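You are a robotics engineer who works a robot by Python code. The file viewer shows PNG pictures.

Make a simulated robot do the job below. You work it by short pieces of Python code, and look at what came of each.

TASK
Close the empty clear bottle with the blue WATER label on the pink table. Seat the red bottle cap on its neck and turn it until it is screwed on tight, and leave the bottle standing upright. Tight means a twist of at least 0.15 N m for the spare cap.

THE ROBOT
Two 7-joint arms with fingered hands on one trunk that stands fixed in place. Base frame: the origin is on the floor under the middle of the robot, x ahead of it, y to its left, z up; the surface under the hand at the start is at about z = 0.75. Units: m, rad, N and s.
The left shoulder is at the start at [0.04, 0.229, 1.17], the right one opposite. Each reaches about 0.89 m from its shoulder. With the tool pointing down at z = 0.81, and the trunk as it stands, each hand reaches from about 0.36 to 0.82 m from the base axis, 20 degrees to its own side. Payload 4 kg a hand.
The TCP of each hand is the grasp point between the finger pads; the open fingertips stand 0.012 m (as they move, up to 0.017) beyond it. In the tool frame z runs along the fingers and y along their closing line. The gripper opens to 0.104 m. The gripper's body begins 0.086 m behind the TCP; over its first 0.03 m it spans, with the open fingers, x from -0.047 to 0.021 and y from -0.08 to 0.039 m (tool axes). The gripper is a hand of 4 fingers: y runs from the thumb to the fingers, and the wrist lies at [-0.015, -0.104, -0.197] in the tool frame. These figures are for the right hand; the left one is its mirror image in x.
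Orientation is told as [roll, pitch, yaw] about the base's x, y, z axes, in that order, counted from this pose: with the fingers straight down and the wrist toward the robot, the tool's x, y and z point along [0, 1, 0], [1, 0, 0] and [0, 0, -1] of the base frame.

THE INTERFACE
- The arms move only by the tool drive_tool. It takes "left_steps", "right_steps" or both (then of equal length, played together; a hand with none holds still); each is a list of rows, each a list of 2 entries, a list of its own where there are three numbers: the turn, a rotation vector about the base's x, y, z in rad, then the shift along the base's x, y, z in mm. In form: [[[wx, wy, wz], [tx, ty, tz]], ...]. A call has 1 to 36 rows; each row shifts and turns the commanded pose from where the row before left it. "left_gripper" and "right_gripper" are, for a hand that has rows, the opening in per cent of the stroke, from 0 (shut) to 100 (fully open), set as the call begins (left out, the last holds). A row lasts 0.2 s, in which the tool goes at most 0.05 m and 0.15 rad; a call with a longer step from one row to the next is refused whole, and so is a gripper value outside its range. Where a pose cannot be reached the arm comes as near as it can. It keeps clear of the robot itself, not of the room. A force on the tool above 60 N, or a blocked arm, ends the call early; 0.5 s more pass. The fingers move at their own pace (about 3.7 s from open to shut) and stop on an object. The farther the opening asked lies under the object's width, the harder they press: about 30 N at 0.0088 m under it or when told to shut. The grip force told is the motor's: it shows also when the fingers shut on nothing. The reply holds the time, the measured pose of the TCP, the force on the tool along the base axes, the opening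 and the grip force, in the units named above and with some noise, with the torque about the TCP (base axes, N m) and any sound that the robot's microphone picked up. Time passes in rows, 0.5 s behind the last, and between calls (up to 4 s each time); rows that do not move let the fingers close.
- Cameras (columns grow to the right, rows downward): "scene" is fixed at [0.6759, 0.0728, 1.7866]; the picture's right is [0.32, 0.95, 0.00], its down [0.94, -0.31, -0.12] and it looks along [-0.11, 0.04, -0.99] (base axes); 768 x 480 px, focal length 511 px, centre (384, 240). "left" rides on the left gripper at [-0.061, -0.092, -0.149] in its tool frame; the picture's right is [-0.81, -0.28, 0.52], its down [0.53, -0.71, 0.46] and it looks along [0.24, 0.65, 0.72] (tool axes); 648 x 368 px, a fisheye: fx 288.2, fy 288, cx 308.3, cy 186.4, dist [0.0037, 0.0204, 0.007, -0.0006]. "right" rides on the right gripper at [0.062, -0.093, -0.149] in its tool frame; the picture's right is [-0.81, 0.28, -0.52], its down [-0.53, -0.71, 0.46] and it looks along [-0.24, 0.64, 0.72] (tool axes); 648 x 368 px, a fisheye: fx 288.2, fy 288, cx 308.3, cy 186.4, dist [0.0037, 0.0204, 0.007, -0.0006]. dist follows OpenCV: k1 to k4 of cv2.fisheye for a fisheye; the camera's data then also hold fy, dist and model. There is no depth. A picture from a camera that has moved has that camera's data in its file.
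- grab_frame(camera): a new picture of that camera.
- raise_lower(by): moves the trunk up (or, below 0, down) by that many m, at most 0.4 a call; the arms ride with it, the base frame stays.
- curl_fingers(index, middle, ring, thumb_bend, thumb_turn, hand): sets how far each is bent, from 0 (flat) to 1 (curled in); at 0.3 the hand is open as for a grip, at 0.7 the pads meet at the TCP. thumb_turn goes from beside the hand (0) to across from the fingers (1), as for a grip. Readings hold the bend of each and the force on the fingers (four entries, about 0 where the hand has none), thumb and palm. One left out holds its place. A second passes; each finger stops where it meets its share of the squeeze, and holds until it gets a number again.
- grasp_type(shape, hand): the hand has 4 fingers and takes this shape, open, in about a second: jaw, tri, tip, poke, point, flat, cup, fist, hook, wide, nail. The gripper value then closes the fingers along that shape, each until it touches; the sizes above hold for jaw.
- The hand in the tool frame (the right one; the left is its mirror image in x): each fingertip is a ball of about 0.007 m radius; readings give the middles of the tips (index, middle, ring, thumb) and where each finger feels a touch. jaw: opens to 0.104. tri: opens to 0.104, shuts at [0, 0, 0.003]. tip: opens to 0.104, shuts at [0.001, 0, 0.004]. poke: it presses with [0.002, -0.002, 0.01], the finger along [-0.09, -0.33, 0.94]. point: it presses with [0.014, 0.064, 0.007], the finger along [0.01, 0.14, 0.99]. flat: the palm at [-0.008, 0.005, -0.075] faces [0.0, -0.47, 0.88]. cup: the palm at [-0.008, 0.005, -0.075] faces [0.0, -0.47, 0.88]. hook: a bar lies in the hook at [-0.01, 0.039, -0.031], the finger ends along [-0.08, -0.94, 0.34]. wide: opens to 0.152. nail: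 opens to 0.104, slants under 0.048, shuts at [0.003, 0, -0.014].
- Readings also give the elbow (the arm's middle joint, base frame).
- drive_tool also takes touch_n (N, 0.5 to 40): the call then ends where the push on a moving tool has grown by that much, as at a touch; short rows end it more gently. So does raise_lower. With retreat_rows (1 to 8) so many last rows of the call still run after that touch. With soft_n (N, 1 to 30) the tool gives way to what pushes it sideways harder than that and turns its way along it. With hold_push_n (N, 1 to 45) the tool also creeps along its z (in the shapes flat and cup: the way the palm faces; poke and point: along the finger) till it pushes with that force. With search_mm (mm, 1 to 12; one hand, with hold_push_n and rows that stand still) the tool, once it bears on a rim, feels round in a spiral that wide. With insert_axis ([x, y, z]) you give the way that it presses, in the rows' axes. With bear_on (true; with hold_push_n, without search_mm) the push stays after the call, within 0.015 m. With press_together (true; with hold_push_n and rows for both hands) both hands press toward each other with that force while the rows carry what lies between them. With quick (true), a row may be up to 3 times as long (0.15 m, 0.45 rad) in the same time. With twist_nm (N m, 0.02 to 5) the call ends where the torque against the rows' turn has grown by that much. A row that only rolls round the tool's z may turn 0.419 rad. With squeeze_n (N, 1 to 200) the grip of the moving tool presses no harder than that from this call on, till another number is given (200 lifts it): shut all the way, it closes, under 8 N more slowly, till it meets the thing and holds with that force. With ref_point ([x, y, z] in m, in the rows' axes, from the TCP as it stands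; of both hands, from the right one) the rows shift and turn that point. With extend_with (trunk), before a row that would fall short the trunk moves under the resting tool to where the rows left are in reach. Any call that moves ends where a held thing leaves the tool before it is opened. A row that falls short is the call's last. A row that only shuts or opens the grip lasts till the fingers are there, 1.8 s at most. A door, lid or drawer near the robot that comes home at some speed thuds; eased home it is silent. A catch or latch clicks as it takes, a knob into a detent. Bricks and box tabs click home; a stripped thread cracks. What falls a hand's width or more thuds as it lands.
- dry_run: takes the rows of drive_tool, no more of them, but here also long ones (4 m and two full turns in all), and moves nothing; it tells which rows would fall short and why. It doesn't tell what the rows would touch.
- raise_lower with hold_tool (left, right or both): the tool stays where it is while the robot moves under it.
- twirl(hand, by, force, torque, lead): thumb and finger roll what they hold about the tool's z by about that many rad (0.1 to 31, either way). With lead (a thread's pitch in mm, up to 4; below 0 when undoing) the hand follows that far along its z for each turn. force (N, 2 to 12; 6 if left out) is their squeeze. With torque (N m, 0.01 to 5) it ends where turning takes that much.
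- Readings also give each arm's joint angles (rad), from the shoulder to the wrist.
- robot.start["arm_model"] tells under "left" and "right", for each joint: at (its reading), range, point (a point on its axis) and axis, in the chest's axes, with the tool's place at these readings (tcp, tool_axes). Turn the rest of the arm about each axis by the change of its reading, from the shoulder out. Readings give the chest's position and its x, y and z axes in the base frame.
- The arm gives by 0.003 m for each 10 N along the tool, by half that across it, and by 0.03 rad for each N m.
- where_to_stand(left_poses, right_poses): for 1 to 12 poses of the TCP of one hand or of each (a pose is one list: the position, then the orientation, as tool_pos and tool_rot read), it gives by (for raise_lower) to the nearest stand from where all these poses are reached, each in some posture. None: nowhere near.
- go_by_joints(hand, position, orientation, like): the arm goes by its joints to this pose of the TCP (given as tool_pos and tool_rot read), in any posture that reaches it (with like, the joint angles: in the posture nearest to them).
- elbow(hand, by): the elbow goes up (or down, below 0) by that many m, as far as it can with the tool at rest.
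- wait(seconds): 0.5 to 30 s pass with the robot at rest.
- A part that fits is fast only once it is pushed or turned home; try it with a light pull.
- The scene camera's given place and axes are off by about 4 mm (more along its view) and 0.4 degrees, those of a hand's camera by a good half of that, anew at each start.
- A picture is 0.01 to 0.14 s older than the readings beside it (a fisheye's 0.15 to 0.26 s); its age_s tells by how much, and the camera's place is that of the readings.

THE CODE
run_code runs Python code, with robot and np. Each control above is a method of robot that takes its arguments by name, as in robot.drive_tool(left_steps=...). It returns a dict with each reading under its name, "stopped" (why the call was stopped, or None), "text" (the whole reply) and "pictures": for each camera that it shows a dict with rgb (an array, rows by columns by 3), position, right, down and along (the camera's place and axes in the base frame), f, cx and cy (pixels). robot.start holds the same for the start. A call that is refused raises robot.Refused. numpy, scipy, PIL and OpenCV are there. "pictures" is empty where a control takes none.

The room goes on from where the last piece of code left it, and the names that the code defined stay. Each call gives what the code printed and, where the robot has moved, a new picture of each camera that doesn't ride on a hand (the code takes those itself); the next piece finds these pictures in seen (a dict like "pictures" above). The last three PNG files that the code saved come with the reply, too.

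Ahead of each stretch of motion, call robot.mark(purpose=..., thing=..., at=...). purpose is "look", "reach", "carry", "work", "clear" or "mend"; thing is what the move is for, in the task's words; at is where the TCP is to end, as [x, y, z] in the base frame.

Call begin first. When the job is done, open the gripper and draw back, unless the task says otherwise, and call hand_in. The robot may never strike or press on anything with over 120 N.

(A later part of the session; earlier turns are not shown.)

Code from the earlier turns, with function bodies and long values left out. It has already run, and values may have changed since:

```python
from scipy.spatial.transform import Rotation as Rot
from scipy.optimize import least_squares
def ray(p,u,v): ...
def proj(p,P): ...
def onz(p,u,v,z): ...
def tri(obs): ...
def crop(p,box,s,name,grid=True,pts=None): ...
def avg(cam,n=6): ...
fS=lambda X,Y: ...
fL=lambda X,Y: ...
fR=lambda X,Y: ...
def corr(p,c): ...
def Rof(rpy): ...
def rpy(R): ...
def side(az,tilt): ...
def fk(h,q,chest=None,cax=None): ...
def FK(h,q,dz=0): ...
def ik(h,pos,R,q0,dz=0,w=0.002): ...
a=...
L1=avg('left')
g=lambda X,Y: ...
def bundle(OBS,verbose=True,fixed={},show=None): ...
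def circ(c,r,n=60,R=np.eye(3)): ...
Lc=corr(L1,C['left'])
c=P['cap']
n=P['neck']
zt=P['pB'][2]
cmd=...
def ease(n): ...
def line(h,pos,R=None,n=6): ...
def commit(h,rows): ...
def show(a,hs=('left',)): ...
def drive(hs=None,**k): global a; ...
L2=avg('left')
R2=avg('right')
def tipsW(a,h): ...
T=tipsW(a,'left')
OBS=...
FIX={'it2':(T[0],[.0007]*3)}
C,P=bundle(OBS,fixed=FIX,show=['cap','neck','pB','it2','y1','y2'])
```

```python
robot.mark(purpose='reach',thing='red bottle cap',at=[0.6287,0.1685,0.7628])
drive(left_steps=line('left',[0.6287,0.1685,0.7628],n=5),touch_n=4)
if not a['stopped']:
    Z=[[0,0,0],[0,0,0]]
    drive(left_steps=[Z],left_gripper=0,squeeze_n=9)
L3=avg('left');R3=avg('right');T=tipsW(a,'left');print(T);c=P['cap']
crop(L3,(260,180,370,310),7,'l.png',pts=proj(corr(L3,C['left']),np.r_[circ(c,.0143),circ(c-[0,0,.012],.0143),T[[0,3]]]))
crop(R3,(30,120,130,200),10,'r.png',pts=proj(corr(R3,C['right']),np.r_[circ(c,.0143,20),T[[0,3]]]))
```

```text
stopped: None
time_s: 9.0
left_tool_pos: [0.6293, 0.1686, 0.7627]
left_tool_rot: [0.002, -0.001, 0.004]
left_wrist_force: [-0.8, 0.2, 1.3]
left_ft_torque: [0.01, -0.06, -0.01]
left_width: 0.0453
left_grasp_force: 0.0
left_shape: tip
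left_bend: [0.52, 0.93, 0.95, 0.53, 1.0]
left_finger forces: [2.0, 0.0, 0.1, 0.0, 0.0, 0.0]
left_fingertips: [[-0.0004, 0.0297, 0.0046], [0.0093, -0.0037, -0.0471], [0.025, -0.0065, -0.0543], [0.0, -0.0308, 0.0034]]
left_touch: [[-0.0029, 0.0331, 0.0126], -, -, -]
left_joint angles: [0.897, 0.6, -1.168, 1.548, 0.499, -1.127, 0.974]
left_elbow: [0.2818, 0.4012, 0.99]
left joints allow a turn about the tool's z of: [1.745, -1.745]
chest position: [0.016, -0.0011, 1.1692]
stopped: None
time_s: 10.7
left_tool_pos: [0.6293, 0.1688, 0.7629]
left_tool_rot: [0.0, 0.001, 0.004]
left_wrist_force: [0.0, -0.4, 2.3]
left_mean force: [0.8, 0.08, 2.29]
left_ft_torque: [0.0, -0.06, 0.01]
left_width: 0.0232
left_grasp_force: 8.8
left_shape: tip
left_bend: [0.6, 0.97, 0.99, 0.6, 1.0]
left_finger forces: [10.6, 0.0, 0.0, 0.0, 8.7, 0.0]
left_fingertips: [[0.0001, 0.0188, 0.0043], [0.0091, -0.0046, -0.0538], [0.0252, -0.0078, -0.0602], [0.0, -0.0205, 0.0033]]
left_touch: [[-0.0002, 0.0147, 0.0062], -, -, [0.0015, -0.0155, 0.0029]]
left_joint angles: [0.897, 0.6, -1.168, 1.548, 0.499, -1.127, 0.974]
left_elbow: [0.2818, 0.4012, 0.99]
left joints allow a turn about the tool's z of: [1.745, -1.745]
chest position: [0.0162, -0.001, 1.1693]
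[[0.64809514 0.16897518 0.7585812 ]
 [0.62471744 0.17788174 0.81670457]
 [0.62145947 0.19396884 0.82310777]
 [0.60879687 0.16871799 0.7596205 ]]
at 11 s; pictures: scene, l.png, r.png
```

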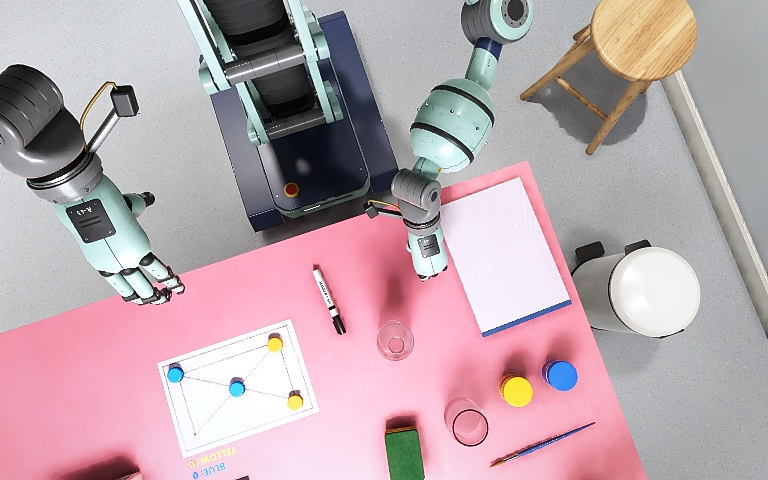

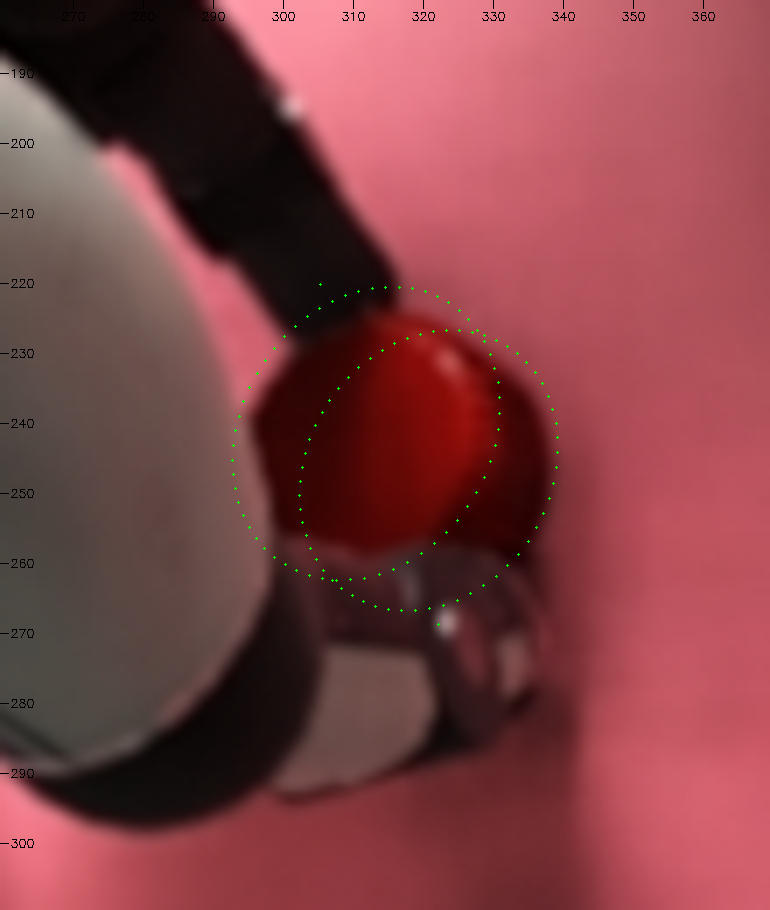

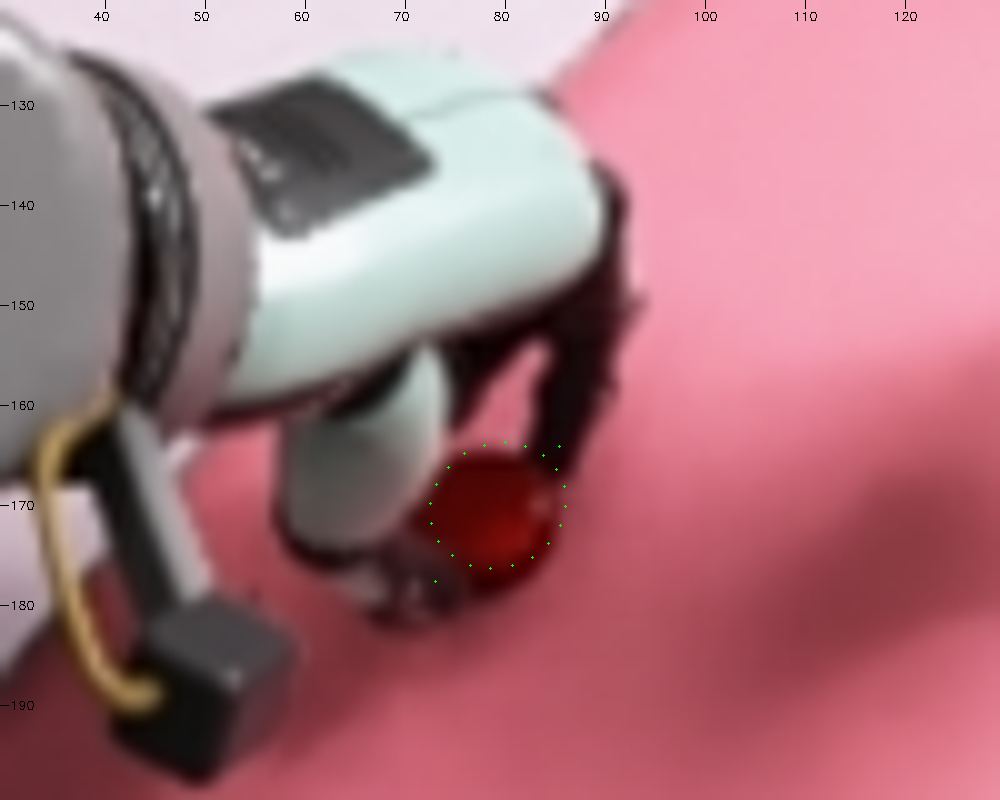

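```python
def bez(h,ctrl,R=None,n=10,rot_end=1.0):
    p0,Ra=cmd[h];R=Ra if R is None else R
    from math import comb
    Pn=np.array([p0]+[np.array(x) for x in ctrl]);m=len(Pn)-1;s=ease(n)
    pts=sum(comb(m,i)*((1-s)**(m-i)*s**i)[:,None]*Pn[i] for i in range(m+1))
    w=Rot.from_matrix(R@Ra.T).as_rotvec();ds=np.diff(np.clip(s/rot_end,0,1))
    return [[(w*d).tolist(),(t*1000).tolist()] for d,t in zip(ds,np.diff(pts,axis=0))]
print(cmd, a['right_tool_pos'])
rowsL=bez('left',[[0.6287,0.1685,0.87],[0.64,0.162,1.0],[0.685,0.128,1.01]],n=16)
for az,tilt in ((65,10),(68,10),(72,12),(75,15),(78,15)):
    RG=side(az,tilt);dh=np.array([np.cos(np.radians(az)),np.sin(np.radians(az)),0])
    G=np.array([0.7496,0.0713,0.865])+0.002*dh;pre=G-0.065*RG[:,2]
    rowsR=bez('right',[pre-0.10*RG[:,2]+[0,0,0.03],pre],RG,n=16)
    d=robot.dry_run(left_steps=rowsL+[Z,[[0,0,0],[67,-57,-5]],[[0,0,0],[0,0,-35]],[[0,0,0.5],[0,0,0]],[[0,0,-1.0],[0,0,0]],[[0,0,-0.3],[0,0,0]],[[0,0,-0.3],[0,0,0]]],right_steps=rowsR+[[[0,0,0],((G-pre)*1000).tolist()]]+[Z]*6)
    print(az,tilt,d['text'])
```

```text
{'left': [array([0.6287, 0.1685, 0.7628]), array([[ 0.,  1.,  0.],
       [ 1.,  0.,  0.],
       [ 0.,  0., -1.]])], 'right': [array([ 0.5295, -0.1629,  1.1587]), array([[ 1.00299533e-03,  9.99999000e-01,  9.96994838e-04],
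       [ 9.99994997e-01, -9.99999333e-04, -3.00099400e-03],
       [-2.99999400e-03,  9.99999833e-04, -9.99995000e-01]])]} [0.5288, -0.1636, 1.16]
65 10 left hand would fall short: row 23 (row 23: the arm is stretched; short by 0.002 m and 0.157 rad; no clear posture reaches the last pose from here; it does with the tool turned by [0.244, -0.471, 0.0] rad about the base axes; with extend_with the robot looks for a place from which the rows are in reach)
left fingertips at the last pose, as now bent (base frame): [[0.761, 0.054, 0.966], [0.758, 0.079, 1.023], [0.771, 0.089, 1.031], [0.743, 0.09, 0.967]]
right fingertips at the last pose, as now bent (base frame): [[0.802, 0.053, 0.872], [0.802, 0.05, 0.855], [0.799, 0.044, 0.839], [0.695, 0.1, 0.866]]
68 10 left hand would fall short: row 23 (row 23: the arm is stretched; short by 0.002 m and 0.157 rad; no clear posture reaches the last pose from here; it does with the tool turned by [0.244, -0.471, 0.0] rad about the base axes; with extend_with the robot looks for a place from which the rows are in reach)
left fingertips at the last pose, as now bent (base frame): [[0.761, 0.054, 0.966], [0.758, 0.079, 1.023], [0.771, 0.089, 1.031], [0.743, 0.09, 0.967]]
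right fingertips at the last pose, as now bent (base frame): [[0.803, 0.055, 0.872], [0.803, 0.053, 0.855], [0.8, 0.047, 0.839], [0.694, 0.098, 0.866]]
72 12 left hand would fall short: row 23 (row 23: the arm is stretched; short by 0.002 m and 0.157 rad; no clear posture reaches the last pose from here; it does with the tool turned by [0.244, -0.471, 0.0] rad about the base axes; with extend_with the robot looks for a place from which the rows are in reach)
left fingertips at the last pose, as now bent (base frame): [[0.761, 0.054, 0.966], [0.758, 0.079, 1.023], [0.771, 0.089, 1.031], [0.743, 0.09, 0.967]]
right fingertips at the last pose, as now bent (base frame): [[0.804, 0.06, 0.872], [0.804, 0.057, 0.856], [0.802, 0.05, 0.84], [0.692, 0.094, 0.867]]
75 15 left hand would fall short: row 23 (row 23: the arm is stretched; short by 0.002 m and 0.157 rad; no clear posture reaches the last pose from here; it does with the tool turned by [0.244, -0.471, 0.0] rad about the base axes; with extend_with the robot looks for a place from which the rows are in reach)
left fingertips at the last pose, as now bent (base frame): [[0.761, 0.054, 0.966], [0.758, 0.079, 1.023], [0.771, 0.089, 1.031], [0.743, 0.09, 0.967]]
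right fingertips at the last pose, as now bent (base frame): [[0.805, 0.063, 0.872], [0.805, 0.059, 0.855], [0.802, 0.051, 0.84], [0.691, 0.091, 0.866]]
78 15 left hand would fall short: row 23 (row 23: the arm is stretched; short by 0.002 m and 0.157 rad; no clear posture reaches the last pose from here; it does with the tool turned by [0.244, -0.471, 0.0] rad about the base axes; with extend_with the robot looks for a place from which the rows are in reach)
left fingertips at the last pose, as now bent (base frame): [[0.761, 0.054, 0.966], [0.758, 0.079, 1.023], [0.771, 0.089, 1.031], [0.743, 0.09, 0.967]]
right fingertips at the last pose, as now bent (base frame): [[0.805, 0.066, 0.872], [0.805, 0.062, 0.855], [0.803, 0.054, 0.84], [0.69, 0.088, 0.866]]
at 11 s; pictures: scene
```

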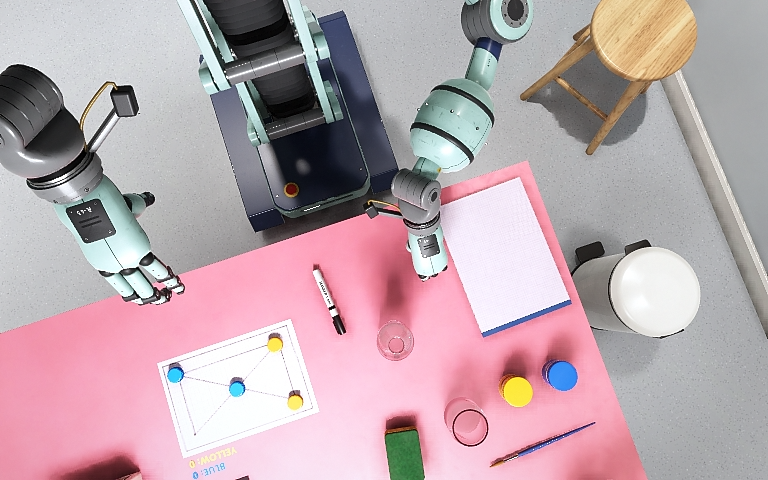

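```python
az,tilt=73,12
RG=side(az,tilt);dh=np.array([np.cos(np.radians(az)),np.sin(np.radians(az)),0])
G=np.array([0.7496,0.0713,0.865])+0.002*dh;pre=G-0.065*RG[:,2]
rowsR=bez('right',[pre-0.10*RG[:,2]+[0,0,0.03],pre],RG,n=16)
rowsL=bez('left',[[0.6287,0.1685,0.87],[0.64,0.162,1.0],[0.69,0.125,1.01]],Rof([0,0,0.25]),n=16)
d=robot.dry_run(left_steps=rowsL,right_steps=rowsR);print(d['text'])
assert d['every row is in reach']
robot.mark(purpose='carry',thing='red bottle cap',at=[0.69,0.125,1.01])
drive(left_steps=rowsL,right_steps=rowsR)
L4=avg('left');R4=avg('right');S4=avg('scene')
n=P['neck']
mod=np.concatenate([circ([n[0],n[1],z],r_) for z,r_ in ((0.816,.032),(0.871,.032),(n[2],.0125))])
crop(L4,(0,0,648,368),2,'l.png',False,pts=proj(corr(L4,C['left']),mod));crop(R4,(0,0,648,368),2,'r.png',False,pts=proj(corr(R4,C['right']),mod))
```

```text
every row is in reach
left fingertips at the last pose, as now bent (base frame): [[0.709, 0.13, 1.006], [0.684, 0.133, 1.063], [0.677, 0.148, 1.071], [0.67, 0.12, 1.007]]
right fingertips at the last pose, as now bent (base frame): [[0.786, 0.0, 0.886], [0.786, -0.003, 0.869], [0.784, -0.01, 0.853], [0.673, 0.032, 0.88]]
Traceback (most recent call last):
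  File "code16", line 8, in <module>
    assert d['every row is in reach']
           ~^^^^^^^^^^^^^^^^^^^^^^^^^
AssertionError
at 11 s; pictures: scene
```

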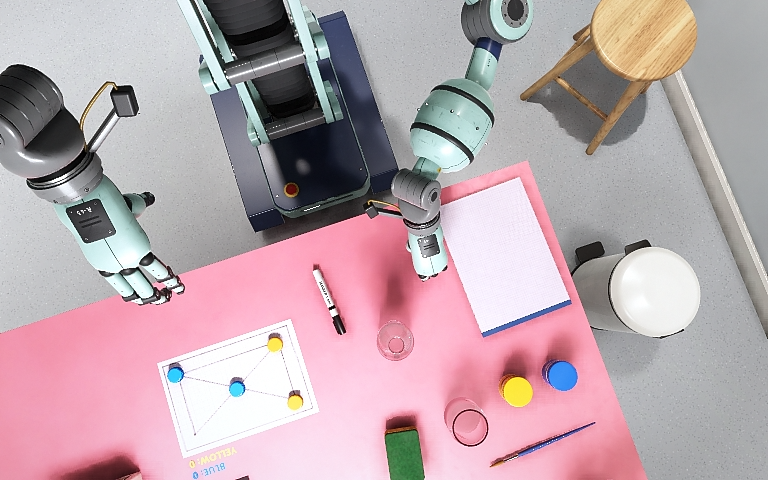

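```python
robot.mark(purpose='carry',thing='red bottle cap',at=[0.69,0.125,1.01])
drive(left_steps=rowsL,right_steps=rowsR)
L4=avg('left');R4=avg('right');S4=avg('scene')
n=P['neck']
mod=np.concatenate([circ([n[0],n[1],z],r_) for z,r_ in ((0.816,.032),(0.871,.032),(n[2],.0125))])
crop(L4,(0,0,648,368),2,'l.png',False,pts=proj(corr(L4,C['left']),mod));crop(R4,(0,0,648,368),2,'r.png',False,pts=proj(corr(R4,C['right']),mod))
```

```text
stopped: stopped in row 10 (left hand): the held thing left the tool; the commanded pose is now the measured one
time_s: 13.2
left_tool_pos: [0.6505, 0.1536, 0.9607]
left_tool_rot: [0.0, 0.003, 0.163]
left_wrist_force: [-0.3, 0.1, 0.3]
left_ft_torque: [0.02, -0.01, -0.03]
left_width: 0.0112
left_grasp_force: 0.1
left_shape: tip
left_bend: [0.64, 0.93, 0.95, 0.65, 1.0]
left_finger forces: [0.0, 0.0, 0.1, 0.0, 0.1, 0.1]
left_fingertips: [[0.0, 0.0125, 0.0045], [0.0087, -0.0042, -0.0487], [0.0246, -0.006, -0.0558], [-0.0001, -0.0149, 0.0033]]
left_joint angles: [1.19, 0.534, -1.031, 1.639, 0.668, -1.583, 1.019]
left_elbow: [0.3312, 0.3813, 1.0706]
right_tool_pos: [0.6904, -0.0519, 0.9365]
right_tool_rot: [0.879, -0.047, -0.191]
right_wrist_force: [0.6, 0.5, 0.5]
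right_ft_torque: [-0.02, 0.03, 0.01]
right_width: 0.1037
right_grasp_force: 0.1
right_shape: jaw
right_bend: [0.3, 0.3, 0.3, 0.3, 0.97]
right_finger forces: [0.0, 0.0, 0.0, 0.0, 0.0, 0.1]
right_fingertips: [[0.0052, 0.0584, 0.0026], [-0.0113, 0.0598, 0.0031], [-0.0288, 0.0593, -0.0001], [-0.0002, -0.0585, 0.0021]]
right_joint angles: [1.201, 0.651, -1.361, 1.555, -2.377, 0.545, -1.489]
right_elbow: [0.3122, -0.4162, 1.0689]
left joints allow a turn about the tool's z of: [2.094, -1.745]
right joints allow a turn about the tool's z of: [1.92, -1.571]
chest position: [0.0165, -0.0009, 1.169]
stopped in row 10 (left hand): the held thing left the tool; the commanded pose is now the measured one
at 13 s; pictures: scene, l.png, r.png
```

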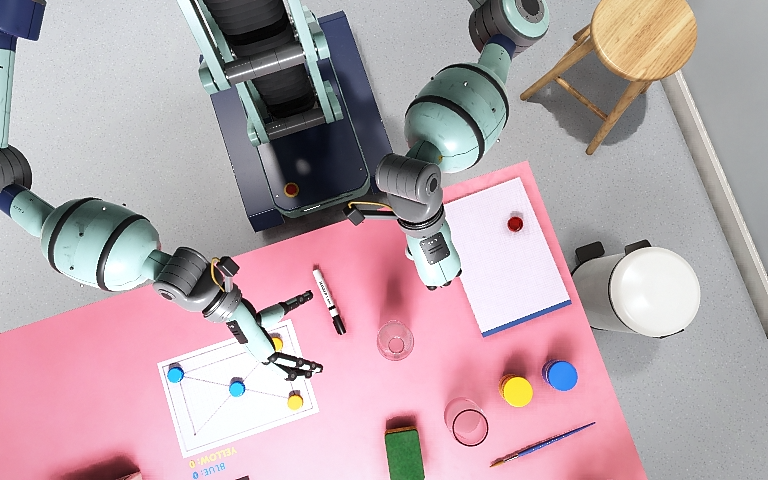

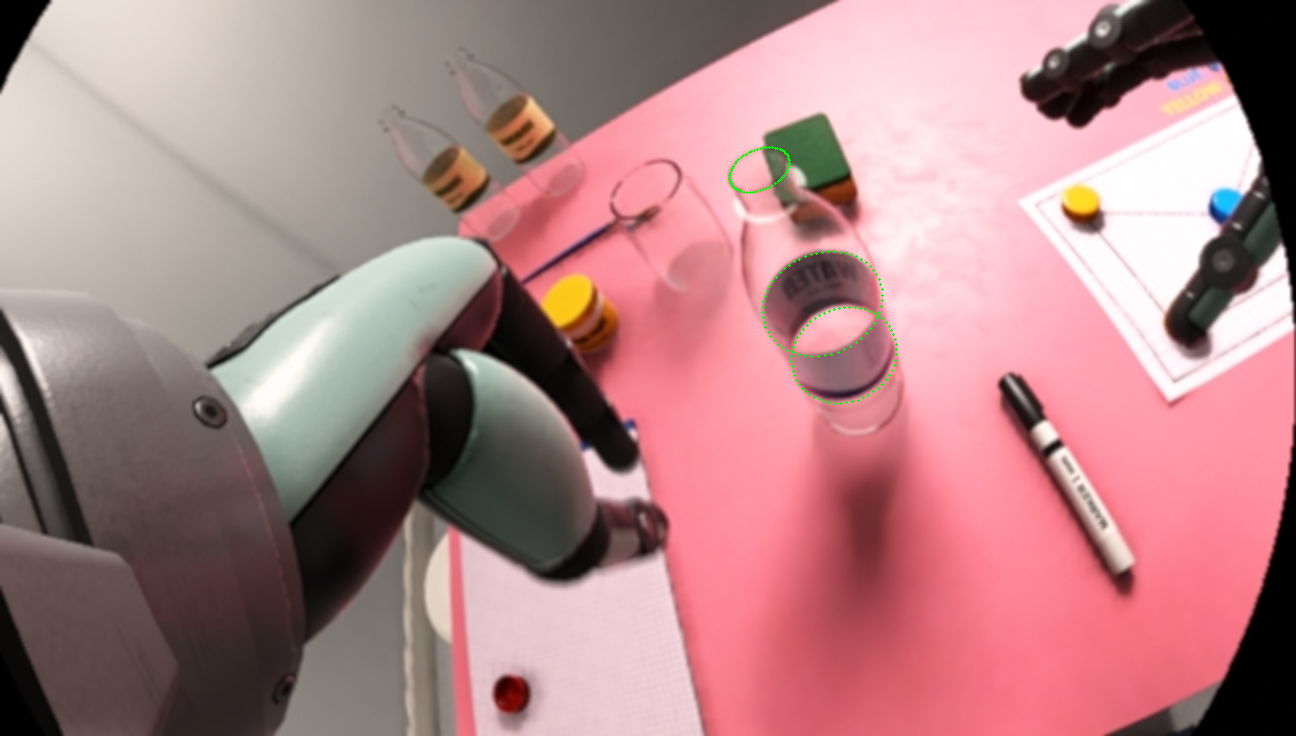

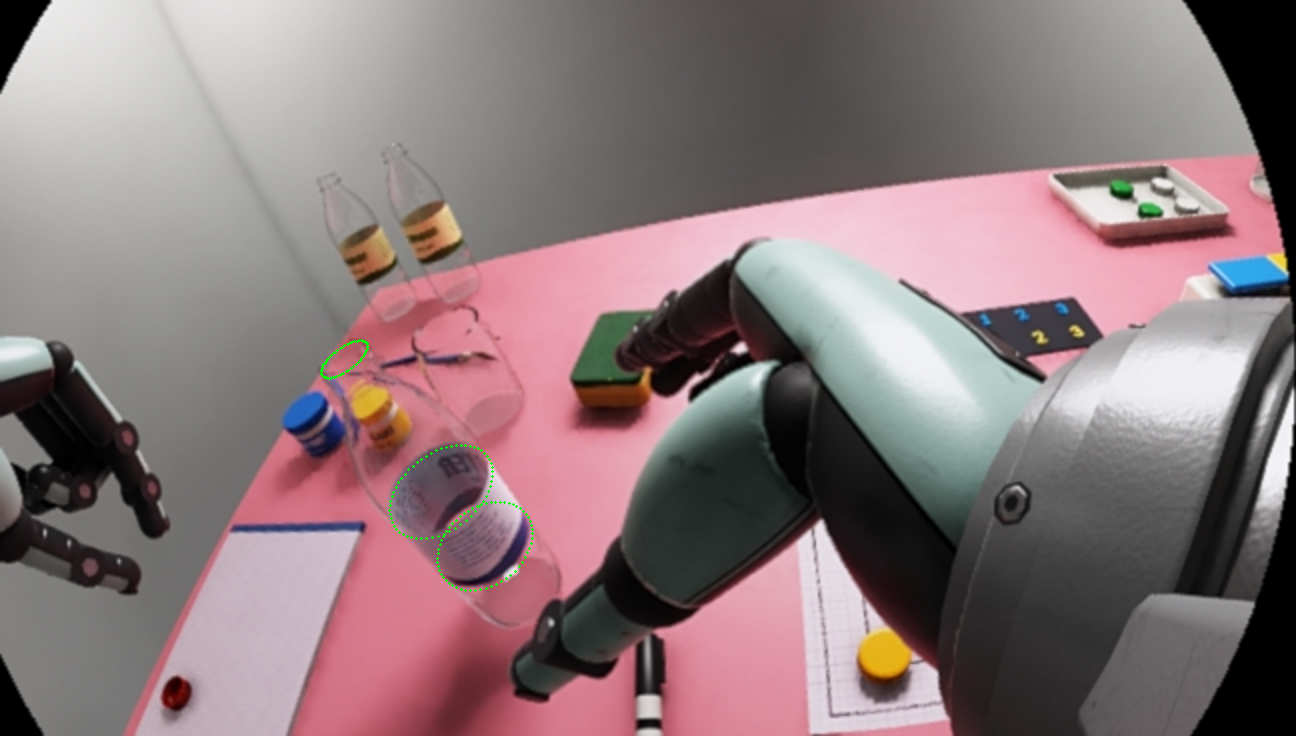

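```python
L4=avg('left',10);R4=avg('right',10);S4=avg('scene',10)
crop(S4,(495,205,535,245),20,'a.png');crop(L4,(235,325,275,365),20,'l.png');crop(R4,(68,325,108,365),20,'r.png')
```

```text
at 13 s; pictures: a.png, l.png, r.png
```

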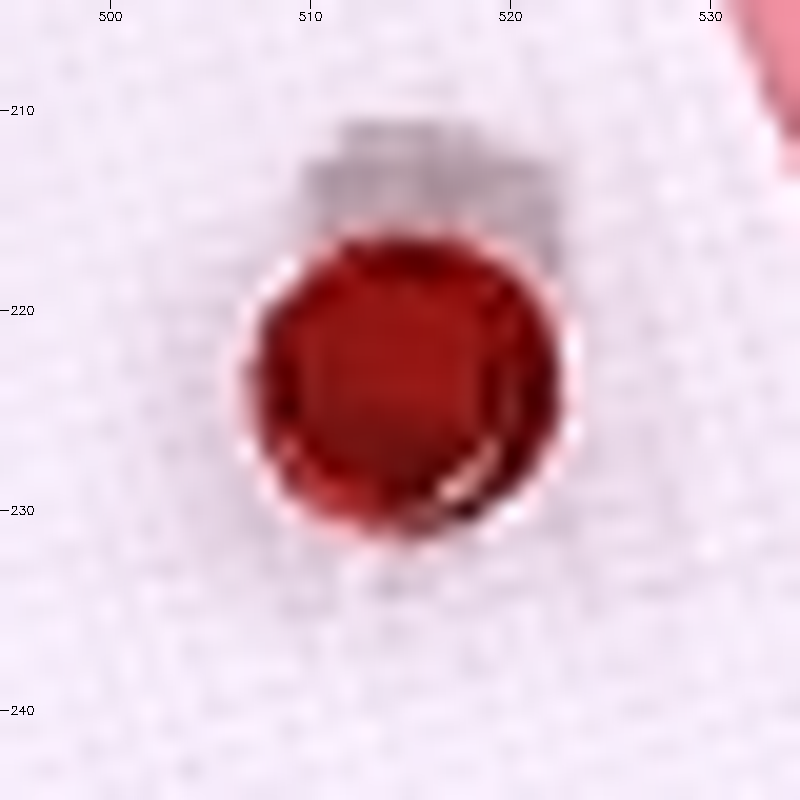

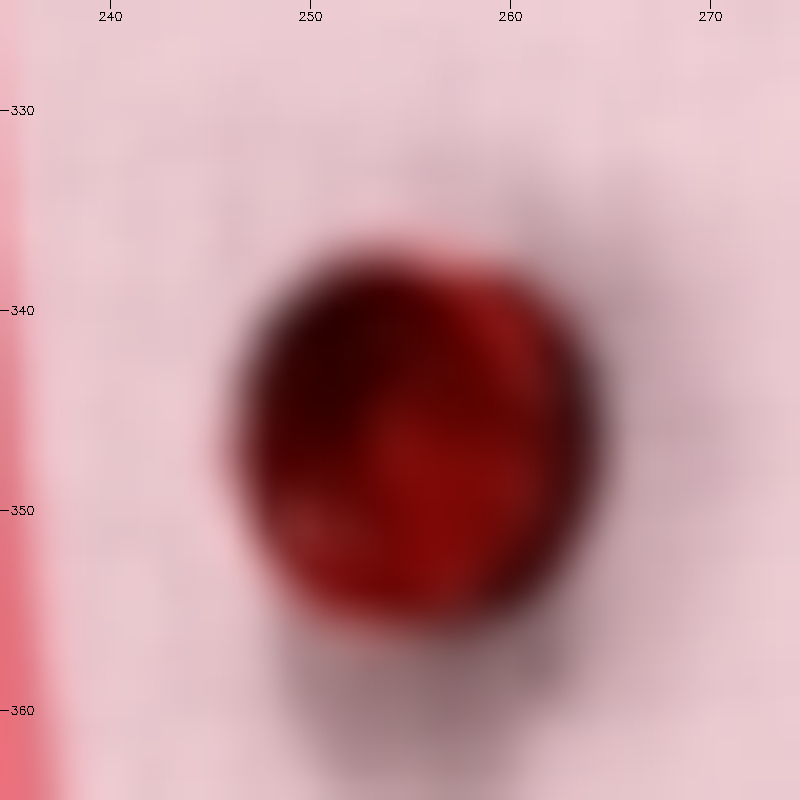

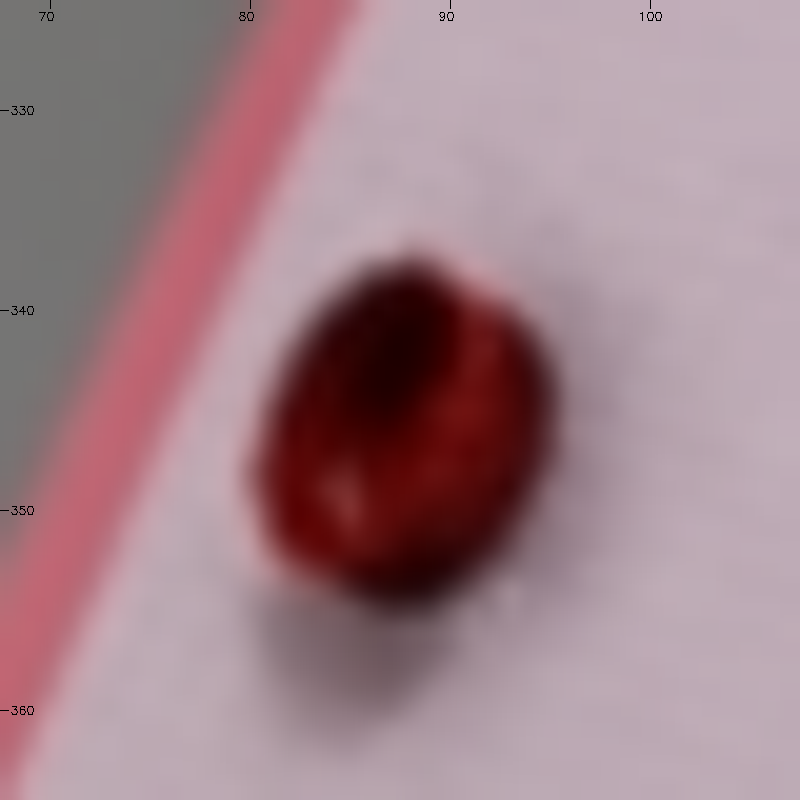

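```python
cc,e=tri([(corr(S4,C['scene']),514.8,223.8),(corr(L4,C['left']),255.4,346.4),(corr(R4,C['right']),87.7,346.2)]);print(cc,e)
print(cmd)
def frame(z,y):
    z=np.array(z,float);z/=np.linalg.norm(z);y=np.array(y,float);y-=z*(y@z);y/=np.linalg.norm(y);return np.c_[np.cross(y,z),y,z]
def longrow(p0,R0_,p1,R1_): return [Rot.from_matrix(R1_@R0_.T).as_rotvec().tolist(),((np.array(p1)-p0)*1000).tolist()]
H=np.array([0.62,0.06,0.95])
for aL,aR in ((50,-50),(-50,50),(-20,80),(80,-20),(0,100),(100,0)):
    RL=frame([0,-1,0],[np.cos(np.radians(aL)),0,np.sin(np.radians(aL))]);RR=frame([0,1,0],[np.cos(np.radians(aR)),0,np.sin(np.radians(aR))])
    pR=H+RL[:,2]*0.0105
    rl=[longrow(*cmd['left'],H,RL)]+[Z]*8
    rr=[longrow(*cmd['right'],pR+RL[:,2]*0.08,RR)]+[[[0,0,0],[0,10,0]]]*8
    print(aL,aR,robot.dry_run(left_steps=rl,right_steps=rr)['text'])
```

```text
[0.61818114 0.37267461 0.76721998] [array([0.1, 0.3]), array([0.1, 0.3]), array([-0.2,  0. ])]
{'left': [array([0.6505, 0.1536, 0.9607]), array([[-1.62279167e-01,  9.86740447e-01, -2.96023022e-03],
       [ 9.86744887e-01,  1.62278437e-01, -4.86836771e-04],
       [ 2.71050543e-20, -2.99999550e-03, -9.99995500e-01]])], 'right': [array([ 0.6904, -0.0519,  0.9365]), array([[ 0.08558007,  0.98073067,  0.1756229 ],
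       [ 0.6331896 , -0.18963116,  0.75040719],
       [ 0.76925092,  0.0469827 , -0.63721711]])]}
50 -50 every row is in reach
left fingertips at the last pose, as now bent (base frame): [[0.625, 0.055, 0.957], [0.625, 0.107, 0.942], [0.634, 0.115, 0.928], [0.612, 0.057, 0.941]]
right fingertips at the last pose, as now bent (base frame): [[0.661, 0.052, 0.91], [0.648, 0.053, 0.899], [0.635, 0.049, 0.888], [0.581, 0.051, 0.996]]
-50 50 every row is in reach
left fingertips at the last pose, as now bent (base frame): [[0.626, 0.055, 0.944], [0.611, 0.107, 0.946], [0.596, 0.115, 0.939], [0.612, 0.057, 0.959]]
right fingertips at the last pose, as now bent (base frame): [[0.652, 0.052, 0.999], [0.665, 0.053, 0.989], [0.678, 0.049, 0.978], [0.581, 0.051, 0.906]]
-20 80 right hand would fall short: row 9 (row 9: the arm is stretched; short by 0.008 m and 0.0 rad; the last pose is in reach with the trunk moved by -0.15 m; with extend_with the robot looks for a place from which the rows are in reach)
left fingertips at the last pose, as now bent (base frame): [[0.628, 0.055, 0.948], [0.614, 0.107, 0.942], [0.604, 0.115, 0.929], [0.608, 0.057, 0.954]]
right fingertips at the last pose, as now bent (base frame): [[0.623, 0.052, 1.009], [0.64, 0.053, 1.007], [0.657, 0.049, 1.004], [0.609, 0.051, 0.893]]
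80 -20 every row is in reach
left fingertips at the last pose, as now bent (base frame): [[0.62, 0.055, 0.959], [0.628, 0.107, 0.945], [0.643, 0.115, 0.939], [0.618, 0.057, 0.938]]
right fingertips at the last pose, as now bent (base frame): [[0.675, 0.052, 0.937], [0.671, 0.053, 0.92], [0.665, 0.049, 0.904], [0.563, 0.051, 0.971]]
0 100 right hand would fall short: row 1, 2, 3, 4, 5, 6, 7, 8, 9 (row 1: the arm is stretched; short by 0.008 m and 0.209 rad; the last pose is in reach with the trunk moved by -0.1 m; with extend_with the robot looks for a place from which the rows are in reach)
left fingertips at the last pose, as now bent (base frame): [[0.629, 0.055, 0.951], [0.617, 0.107, 0.941], [0.613, 0.115, 0.925], [0.608, 0.057, 0.95]]
right fingertips at the last pose, as now bent (base frame): [[0.603, 0.052, 1.007], [0.619, 0.053, 1.011], [0.636, 0.049, 1.014], [0.629, 0.051, 0.893]]
100 0 left hand would fall short: row 1, 2, 3, 4, 5, 6, 7, 8, 9 (row 1: the arm is stretched; short by 0.006 m and 0.14 rad; the last pose is in reach with the trunk moved by -0.1 m; with extend_with the robot looks for a place from which the rows are in reach)
left fingertips at the last pose, as now bent (base frame): [[0.617, 0.055, 0.959], [0.629, 0.107, 0.949], [0.646, 0.115, 0.947], [0.622, 0.057, 0.938]]
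right fingertips at the last pose, as now bent (base frame): [[0.677, 0.052, 0.957], [0.678, 0.053, 0.94], [0.678, 0.049, 0.923], [0.56, 0.051, 0.951]]
at 13 s; pictures: scene
```

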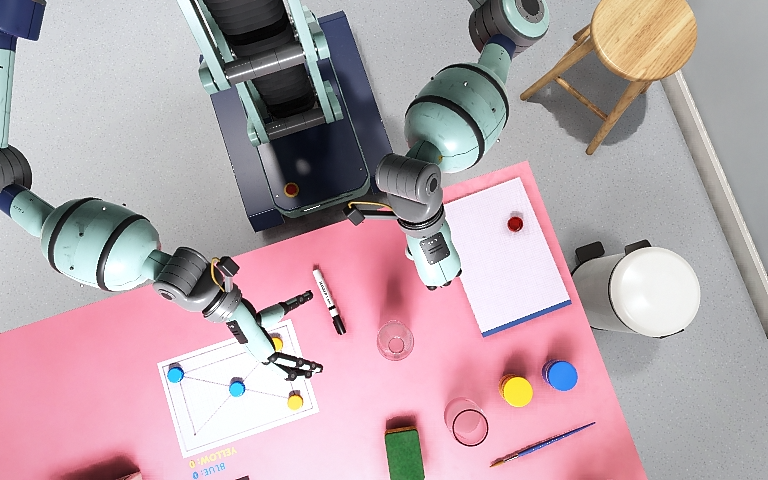

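```python
robot.mark(purpose='mend',thing='red bottle cap',at=[0.619,0.3727,0.772])
a=robot.grasp_type(shape='tri',hand='left');show(a)
rows=bez('left',[[0.63,0.30,0.95],[0.619,0.3727,0.90],[0.619,0.3727,0.805]],Rof([0,0,0.163]),n=12)
print(robot.dry_run(left_steps=rows)['text'])
drive(left_steps=rows,left_gripper=44)
L5=avg('left');R5=avg('right');T=tipsW(a,'left');print(T)
mod=np.r_[circ(cc+[0,0,.006],.0143),circ(cc-[0,0,.006],.0143),T]
crop(L5,(270,180,400,320),7,'l.png',pts=proj(corr(L5,C['left']),mod))
crop(R5,(30,280,130,368),10,'r.png',pts=proj(corr(R5,C['right']),mod))
```

```text
stopped: None
time_s: 14.3
left_tool_pos: [0.6502, 0.154, 0.9602]
left_tool_rot: [0.0, 0.003, 0.163]
left_wrist_force: [-0.9, 0.1, 0.2]
left_ft_torque: [-0.01, -0.01, -0.02]
left_width: 0.0966
left_grasp_force: 0.2
left_shape: tri
left_bend: [0.32, 0.32, 0.95, 0.34, 0.98]
left_finger forces: [0.0, 0.1, 0.0, 0.1, 0.0, 0.0]
left_fingertips: [[-0.0078, 0.055, 0.0039], [0.0087, 0.0568, 0.0045], [0.0256, -0.007, -0.0549], [0.0004, -0.0563, 0.0012]]
left_joint angles: [1.189, 0.534, -1.033, 1.639, 0.667, -1.583, 1.019]
left_elbow: [0.3312, 0.3813, 1.0706]
chest position: [0.0161, -0.0006, 1.169]
every row is in reach
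left fingertips at the last pose, as now bent (base frame): [[0.674, 0.374, 0.801], [0.673, 0.391, 0.801], [0.607, 0.397, 0.86], [0.561, 0.363, 0.803]]
stopped: None
time_s: 17.3
left_tool_pos: [0.6182, 0.3723, 0.8035]
left_tool_rot: [-0.002, 0.003, 0.162]
left_wrist_force: [-0.1, -1.1, 0.3]
left_ft_torque: [0.01, -0.03, 0.01]
left_width: 0.0456
left_grasp_force: 0.0
left_shape: tri
left_bend: [0.52, 0.52, 0.95, 0.53, 1.0]
left_finger forces: [0.0, 0.0, 0.1, 0.0, 0.0, 0.0]
left_fingertips: [[-0.009, 0.0306, 0.0037], [0.0096, 0.0293, 0.0033], [0.0256, -0.007, -0.0549], [-0.0001, -0.0314, 0.0035]]
left_joint angles: [0.822, 0.965, -0.974, 1.583, 0.721, -1.025, 0.805]
left_elbow: [0.2067, 0.4985, 1.033]
left joints allow a turn about the tool's z of: [1.745, -2.094]
chest position: [0.016, -0.0005, 1.1692]
[[0.64984113 0.3683443  0.79972622]
 [0.64555907 0.38649201 0.80009292]
 [0.60730729 0.39657062 0.85836944]
 [0.58721817 0.36712815 0.80009442]]
at 17 s; pictures: scene, l.png, r.png
```

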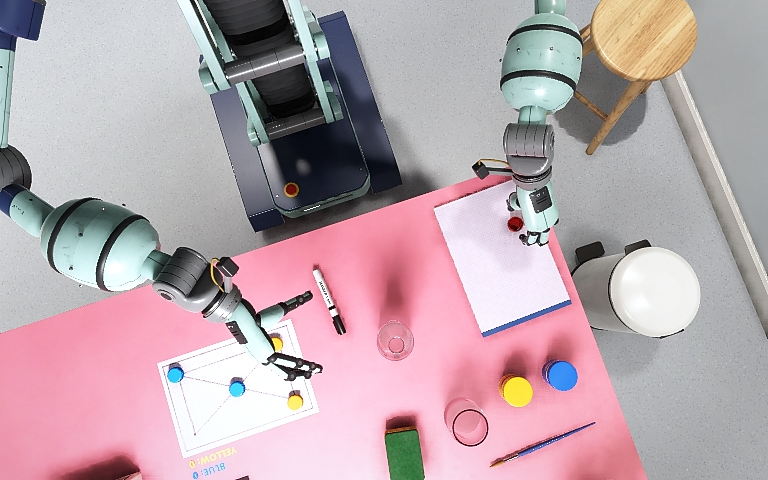

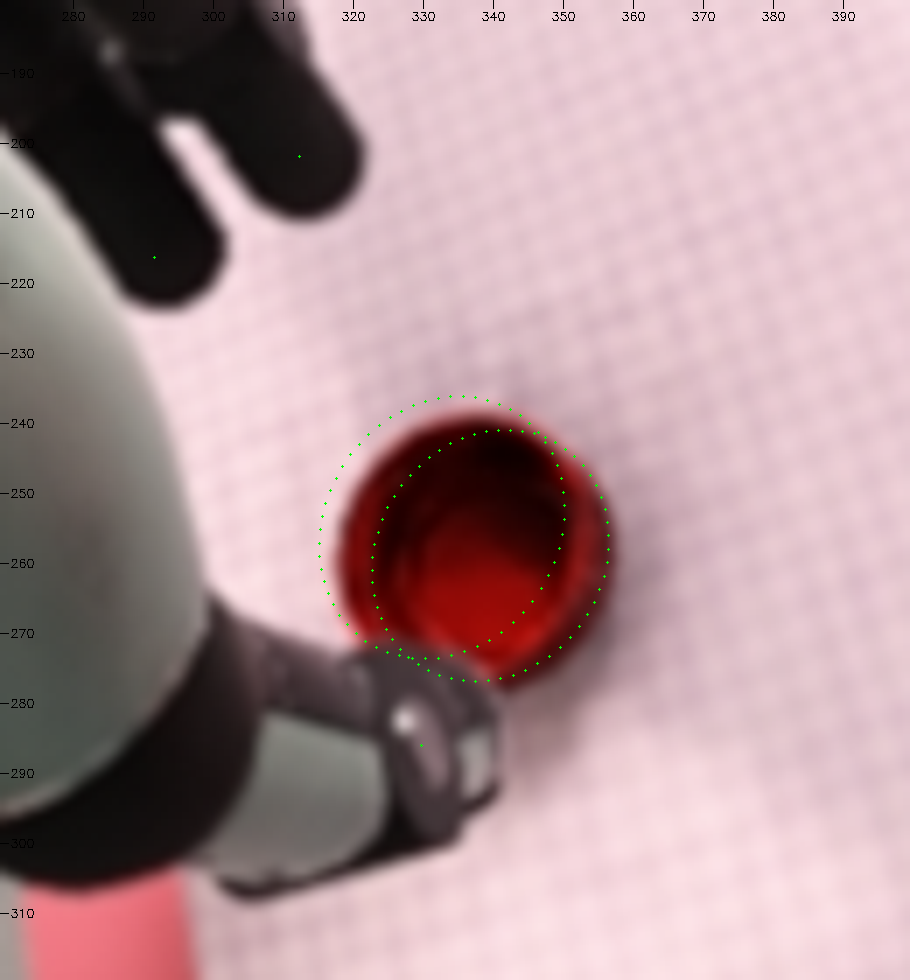

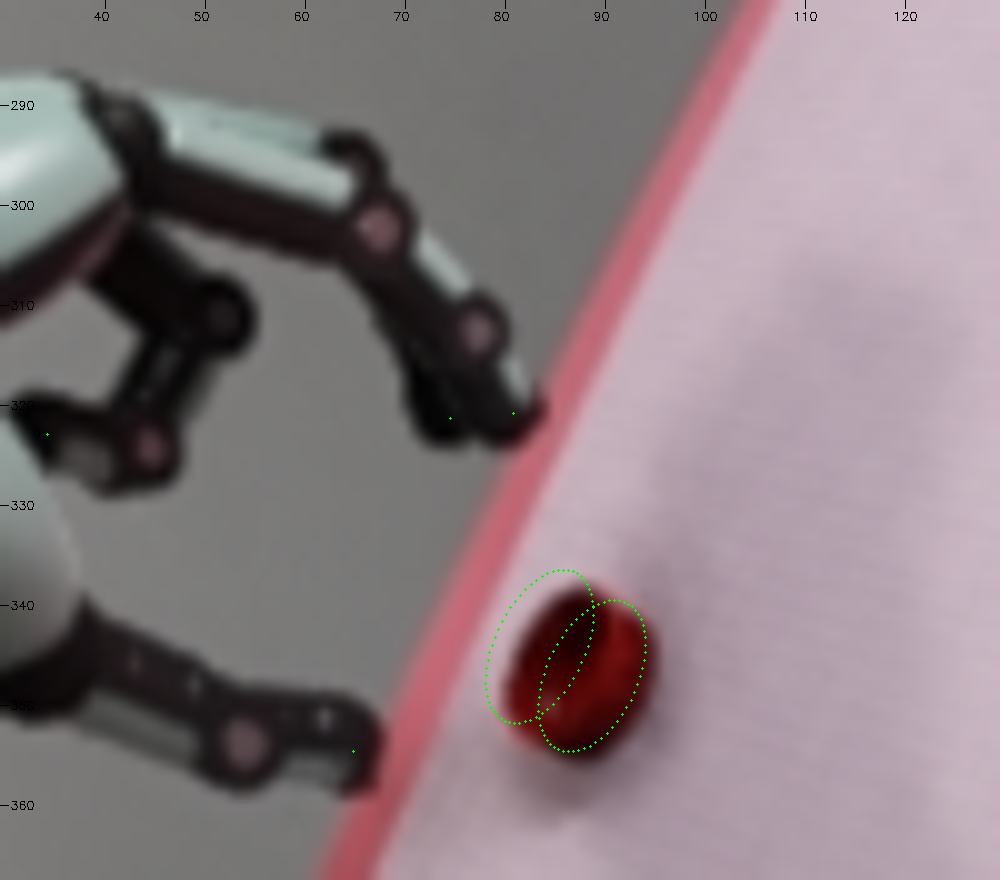

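```python
S5=avg('scene')
print(proj(corr(L5,C['left']),cc))
OBS+=[('cap2','scene',S4,(514.8,223.8)),('cap2','left',L4,(255.4,346.4)),('cap2','right',R4,(87.7,346.2)),('cap2','left',L5,(337.9,258.5)),('cap2','right',R5,(87.6,346.6)),
('it5','left',L5,(312.7,202.3)),('it5','right',R5,(80.0,320.3)),('mt5','left',L5,(293.0,215.3)),('mt5','right',R5,(73.8,320.5))]
FIX.update({'it5':(T[0],[.0007]*3),'mt5':(T[1],[.0007]*3)})
C,P=bundle(OBS,fixed=FIX,show=['cap','cap2','neck','pB','n1','n2','n3','n4'])
cc=P['cap2']
mod=np.r_[circ(cc+[0,0,.005],.014),circ(cc-[0,0,.005],.014),T]
crop(L5,(270,180,400,320),7,'l.png',pts=proj(corr(L5,C['left']),mod))
crop(R5,(30,280,130,368),10,'r.png',pts=proj(corr(R5,C['right']),mod))
crop(S5,(485,185,565,255),12,'a.png',pts=proj(corr(S5,C['scene']),mod))
```

```text
[[335.65653277 256.59359875]]
rms 0.25949354210558767
scene [ 2.6  0.4  5.1 -1.8  0.8 -0. ]
left [-1.1  0.5 -1.3 -2.6  5.1  1.3]
right [ 2.8 -0.4  1.3  1.6  3.7 -2.4]
cap [0.6286 0.1683 0.7625] [1.1 0.8 1.9]
cap2 [0.6177 0.373  0.764 ] [0.8 0.8 1.3]
n1 [0.534  0.2298 0.7555] [1.  1.  2.4]
n2 [0.8092 0.2384 0.7544] [1.6 1.1 2.5]
n3 [0.8021 0.4272 0.757 ] [1.6 1.5 2.6]
n4 [0.5278 0.4173 0.7578] [1.3 1.6 3.7]
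neck [0.7501 0.0713 0.9655] [1.3 0.9 1.6]
pB [ 0.8435 -0.1138  0.751 ] [1.7 1.1 2. ]
at 17 s; pictures: l.png, r.png, a.png
```

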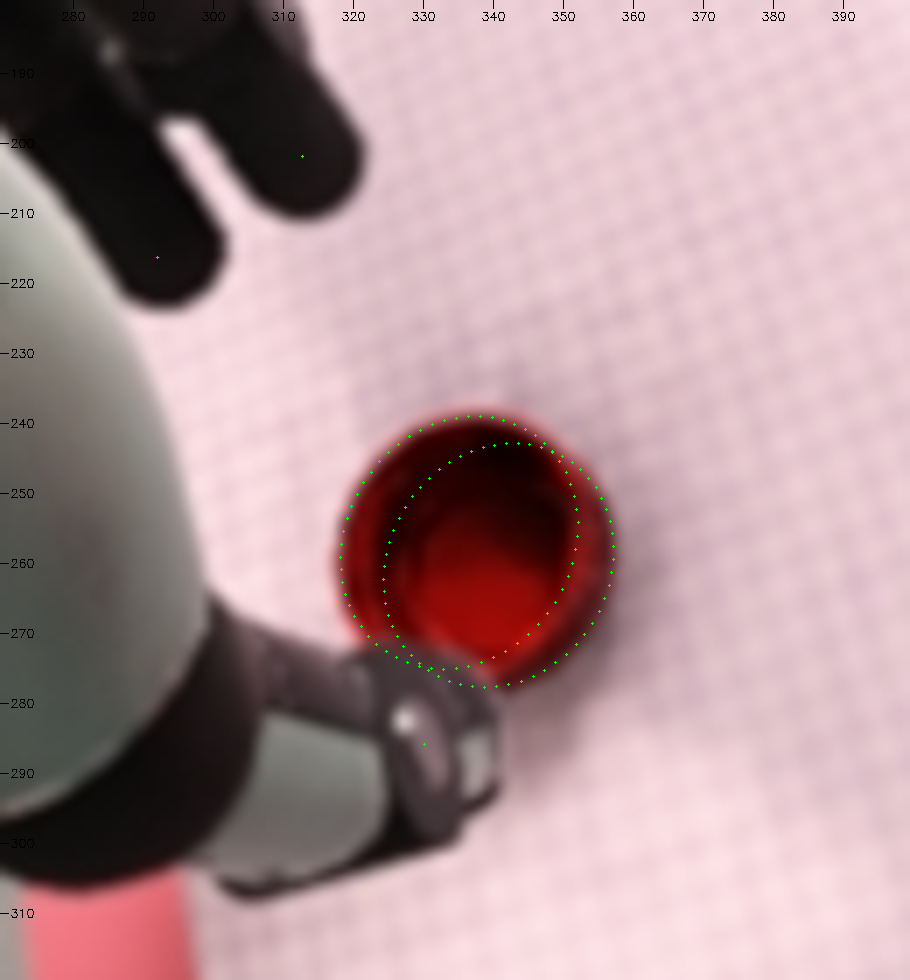

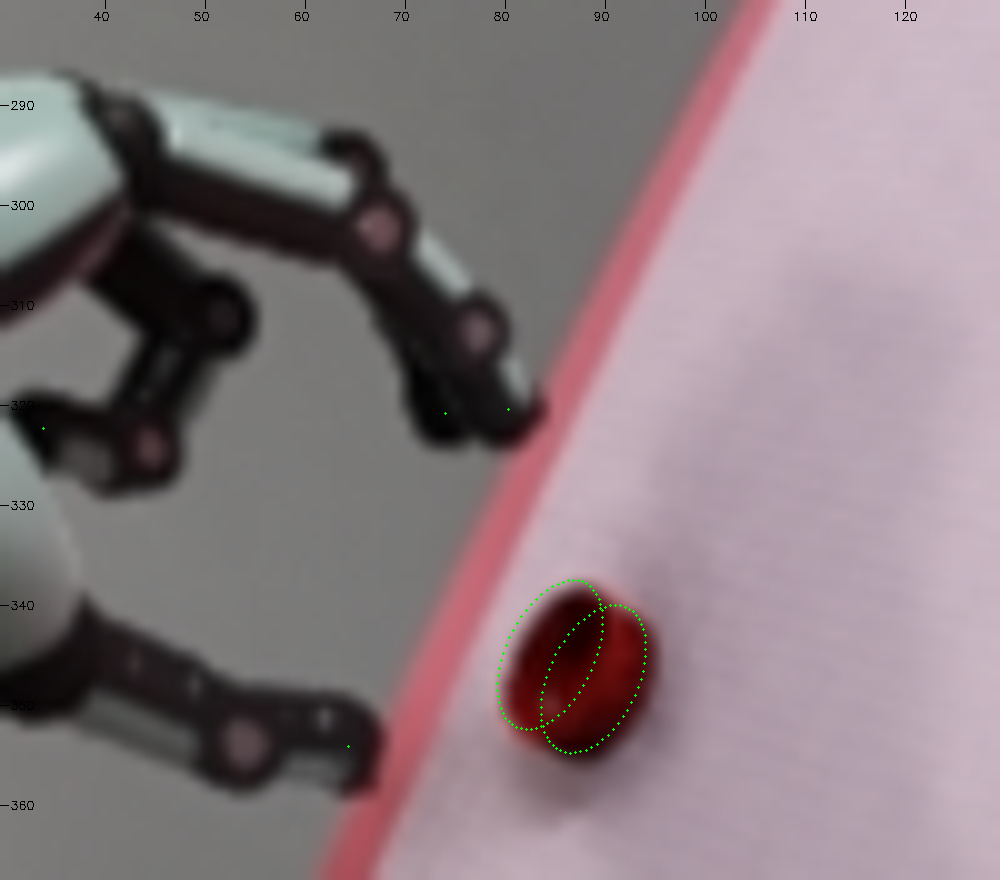

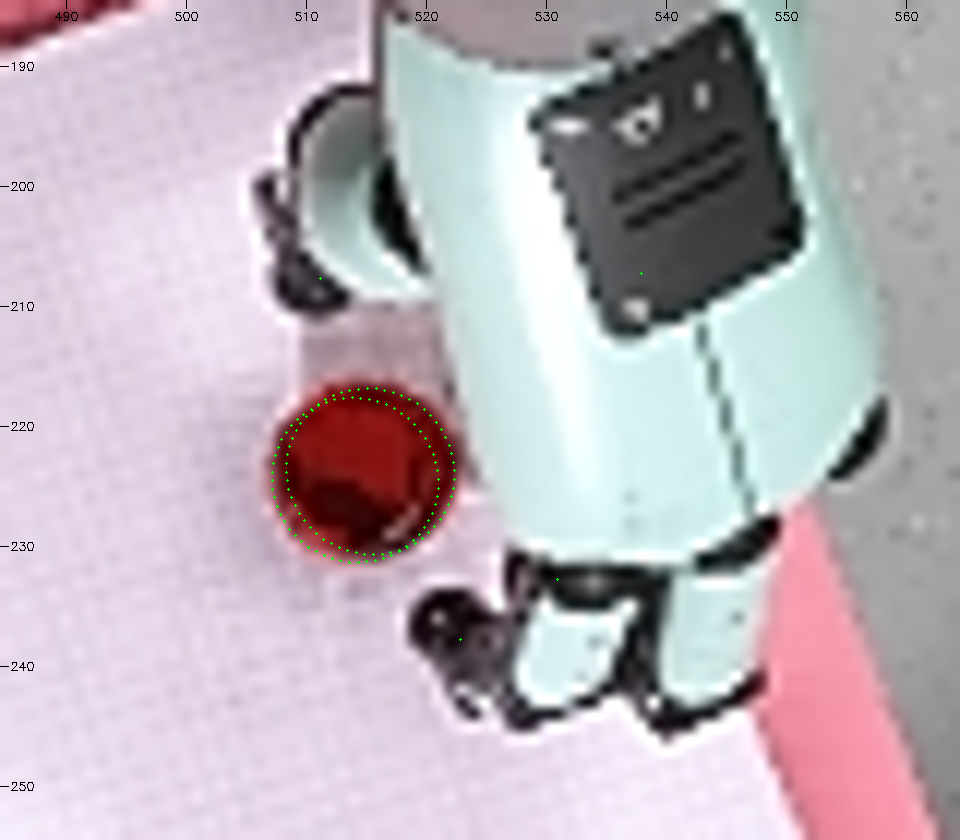

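```python
robot.mark(purpose='mend',thing='red bottle cap',at=[0.6177,0.373,0.769])
drive(left_steps=line('left',[0.618,0.3732,0.7692],n=7),touch_n=2.5)
L6=avg('left');R6=avg('right');T=tipsW(a,'left');print(T)
mod=np.r_[circ(cc+[0,0,.005],.014),circ(cc-[0,0,.005],.014),T]
crop(L6,(260,180,370,310),7,'l.png',pts=proj(corr(L6,C['left']),mod))
crop(R6,(40,300,130,368),10,'r.png',pts=proj(corr(R6,C['right']),mod))
```

```text
stopped: None
time_s: 19.2
left_tool_pos: [0.6171, 0.3731, 0.7691]
left_tool_rot: [-0.002, 0.003, 0.162]
left_wrist_force: [-0.3, -0.7, 0.3]
left_ft_torque: [0.01, -0.01, -0.02]
left_width: 0.0456
left_grasp_force: 0.1
left_shape: tri
left_bend: [0.52, 0.52, 0.95, 0.53, 1.0]
left_finger forces: [0.0, 0.0, 0.0, 0.0, 0.0, 0.0]
left_fingertips: [[-0.009, 0.0306, 0.0037], [0.0096, 0.0293, 0.0033], [0.0256, -0.007, -0.0549], [-0.0001, -0.0314, 0.0035]]
left_joint angles: [0.773, 0.935, -0.983, 1.525, 0.677, -0.956, 0.812]
left_elbow: [0.2079, 0.4934, 1.0188]
left joints allow a turn about the tool's z of: [1.571, -1.92]
chest position: [0.0158, 0.0011, 1.1692]
[[0.64874113 0.3691443  0.76532622]
 [0.64445907 0.38729201 0.76569292]
 [0.60620729 0.39737062 0.82396944]
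 [0.58611817 0.36792815 0.76569442]]
at 19 s; pictures: scene, l.png, r.png
```

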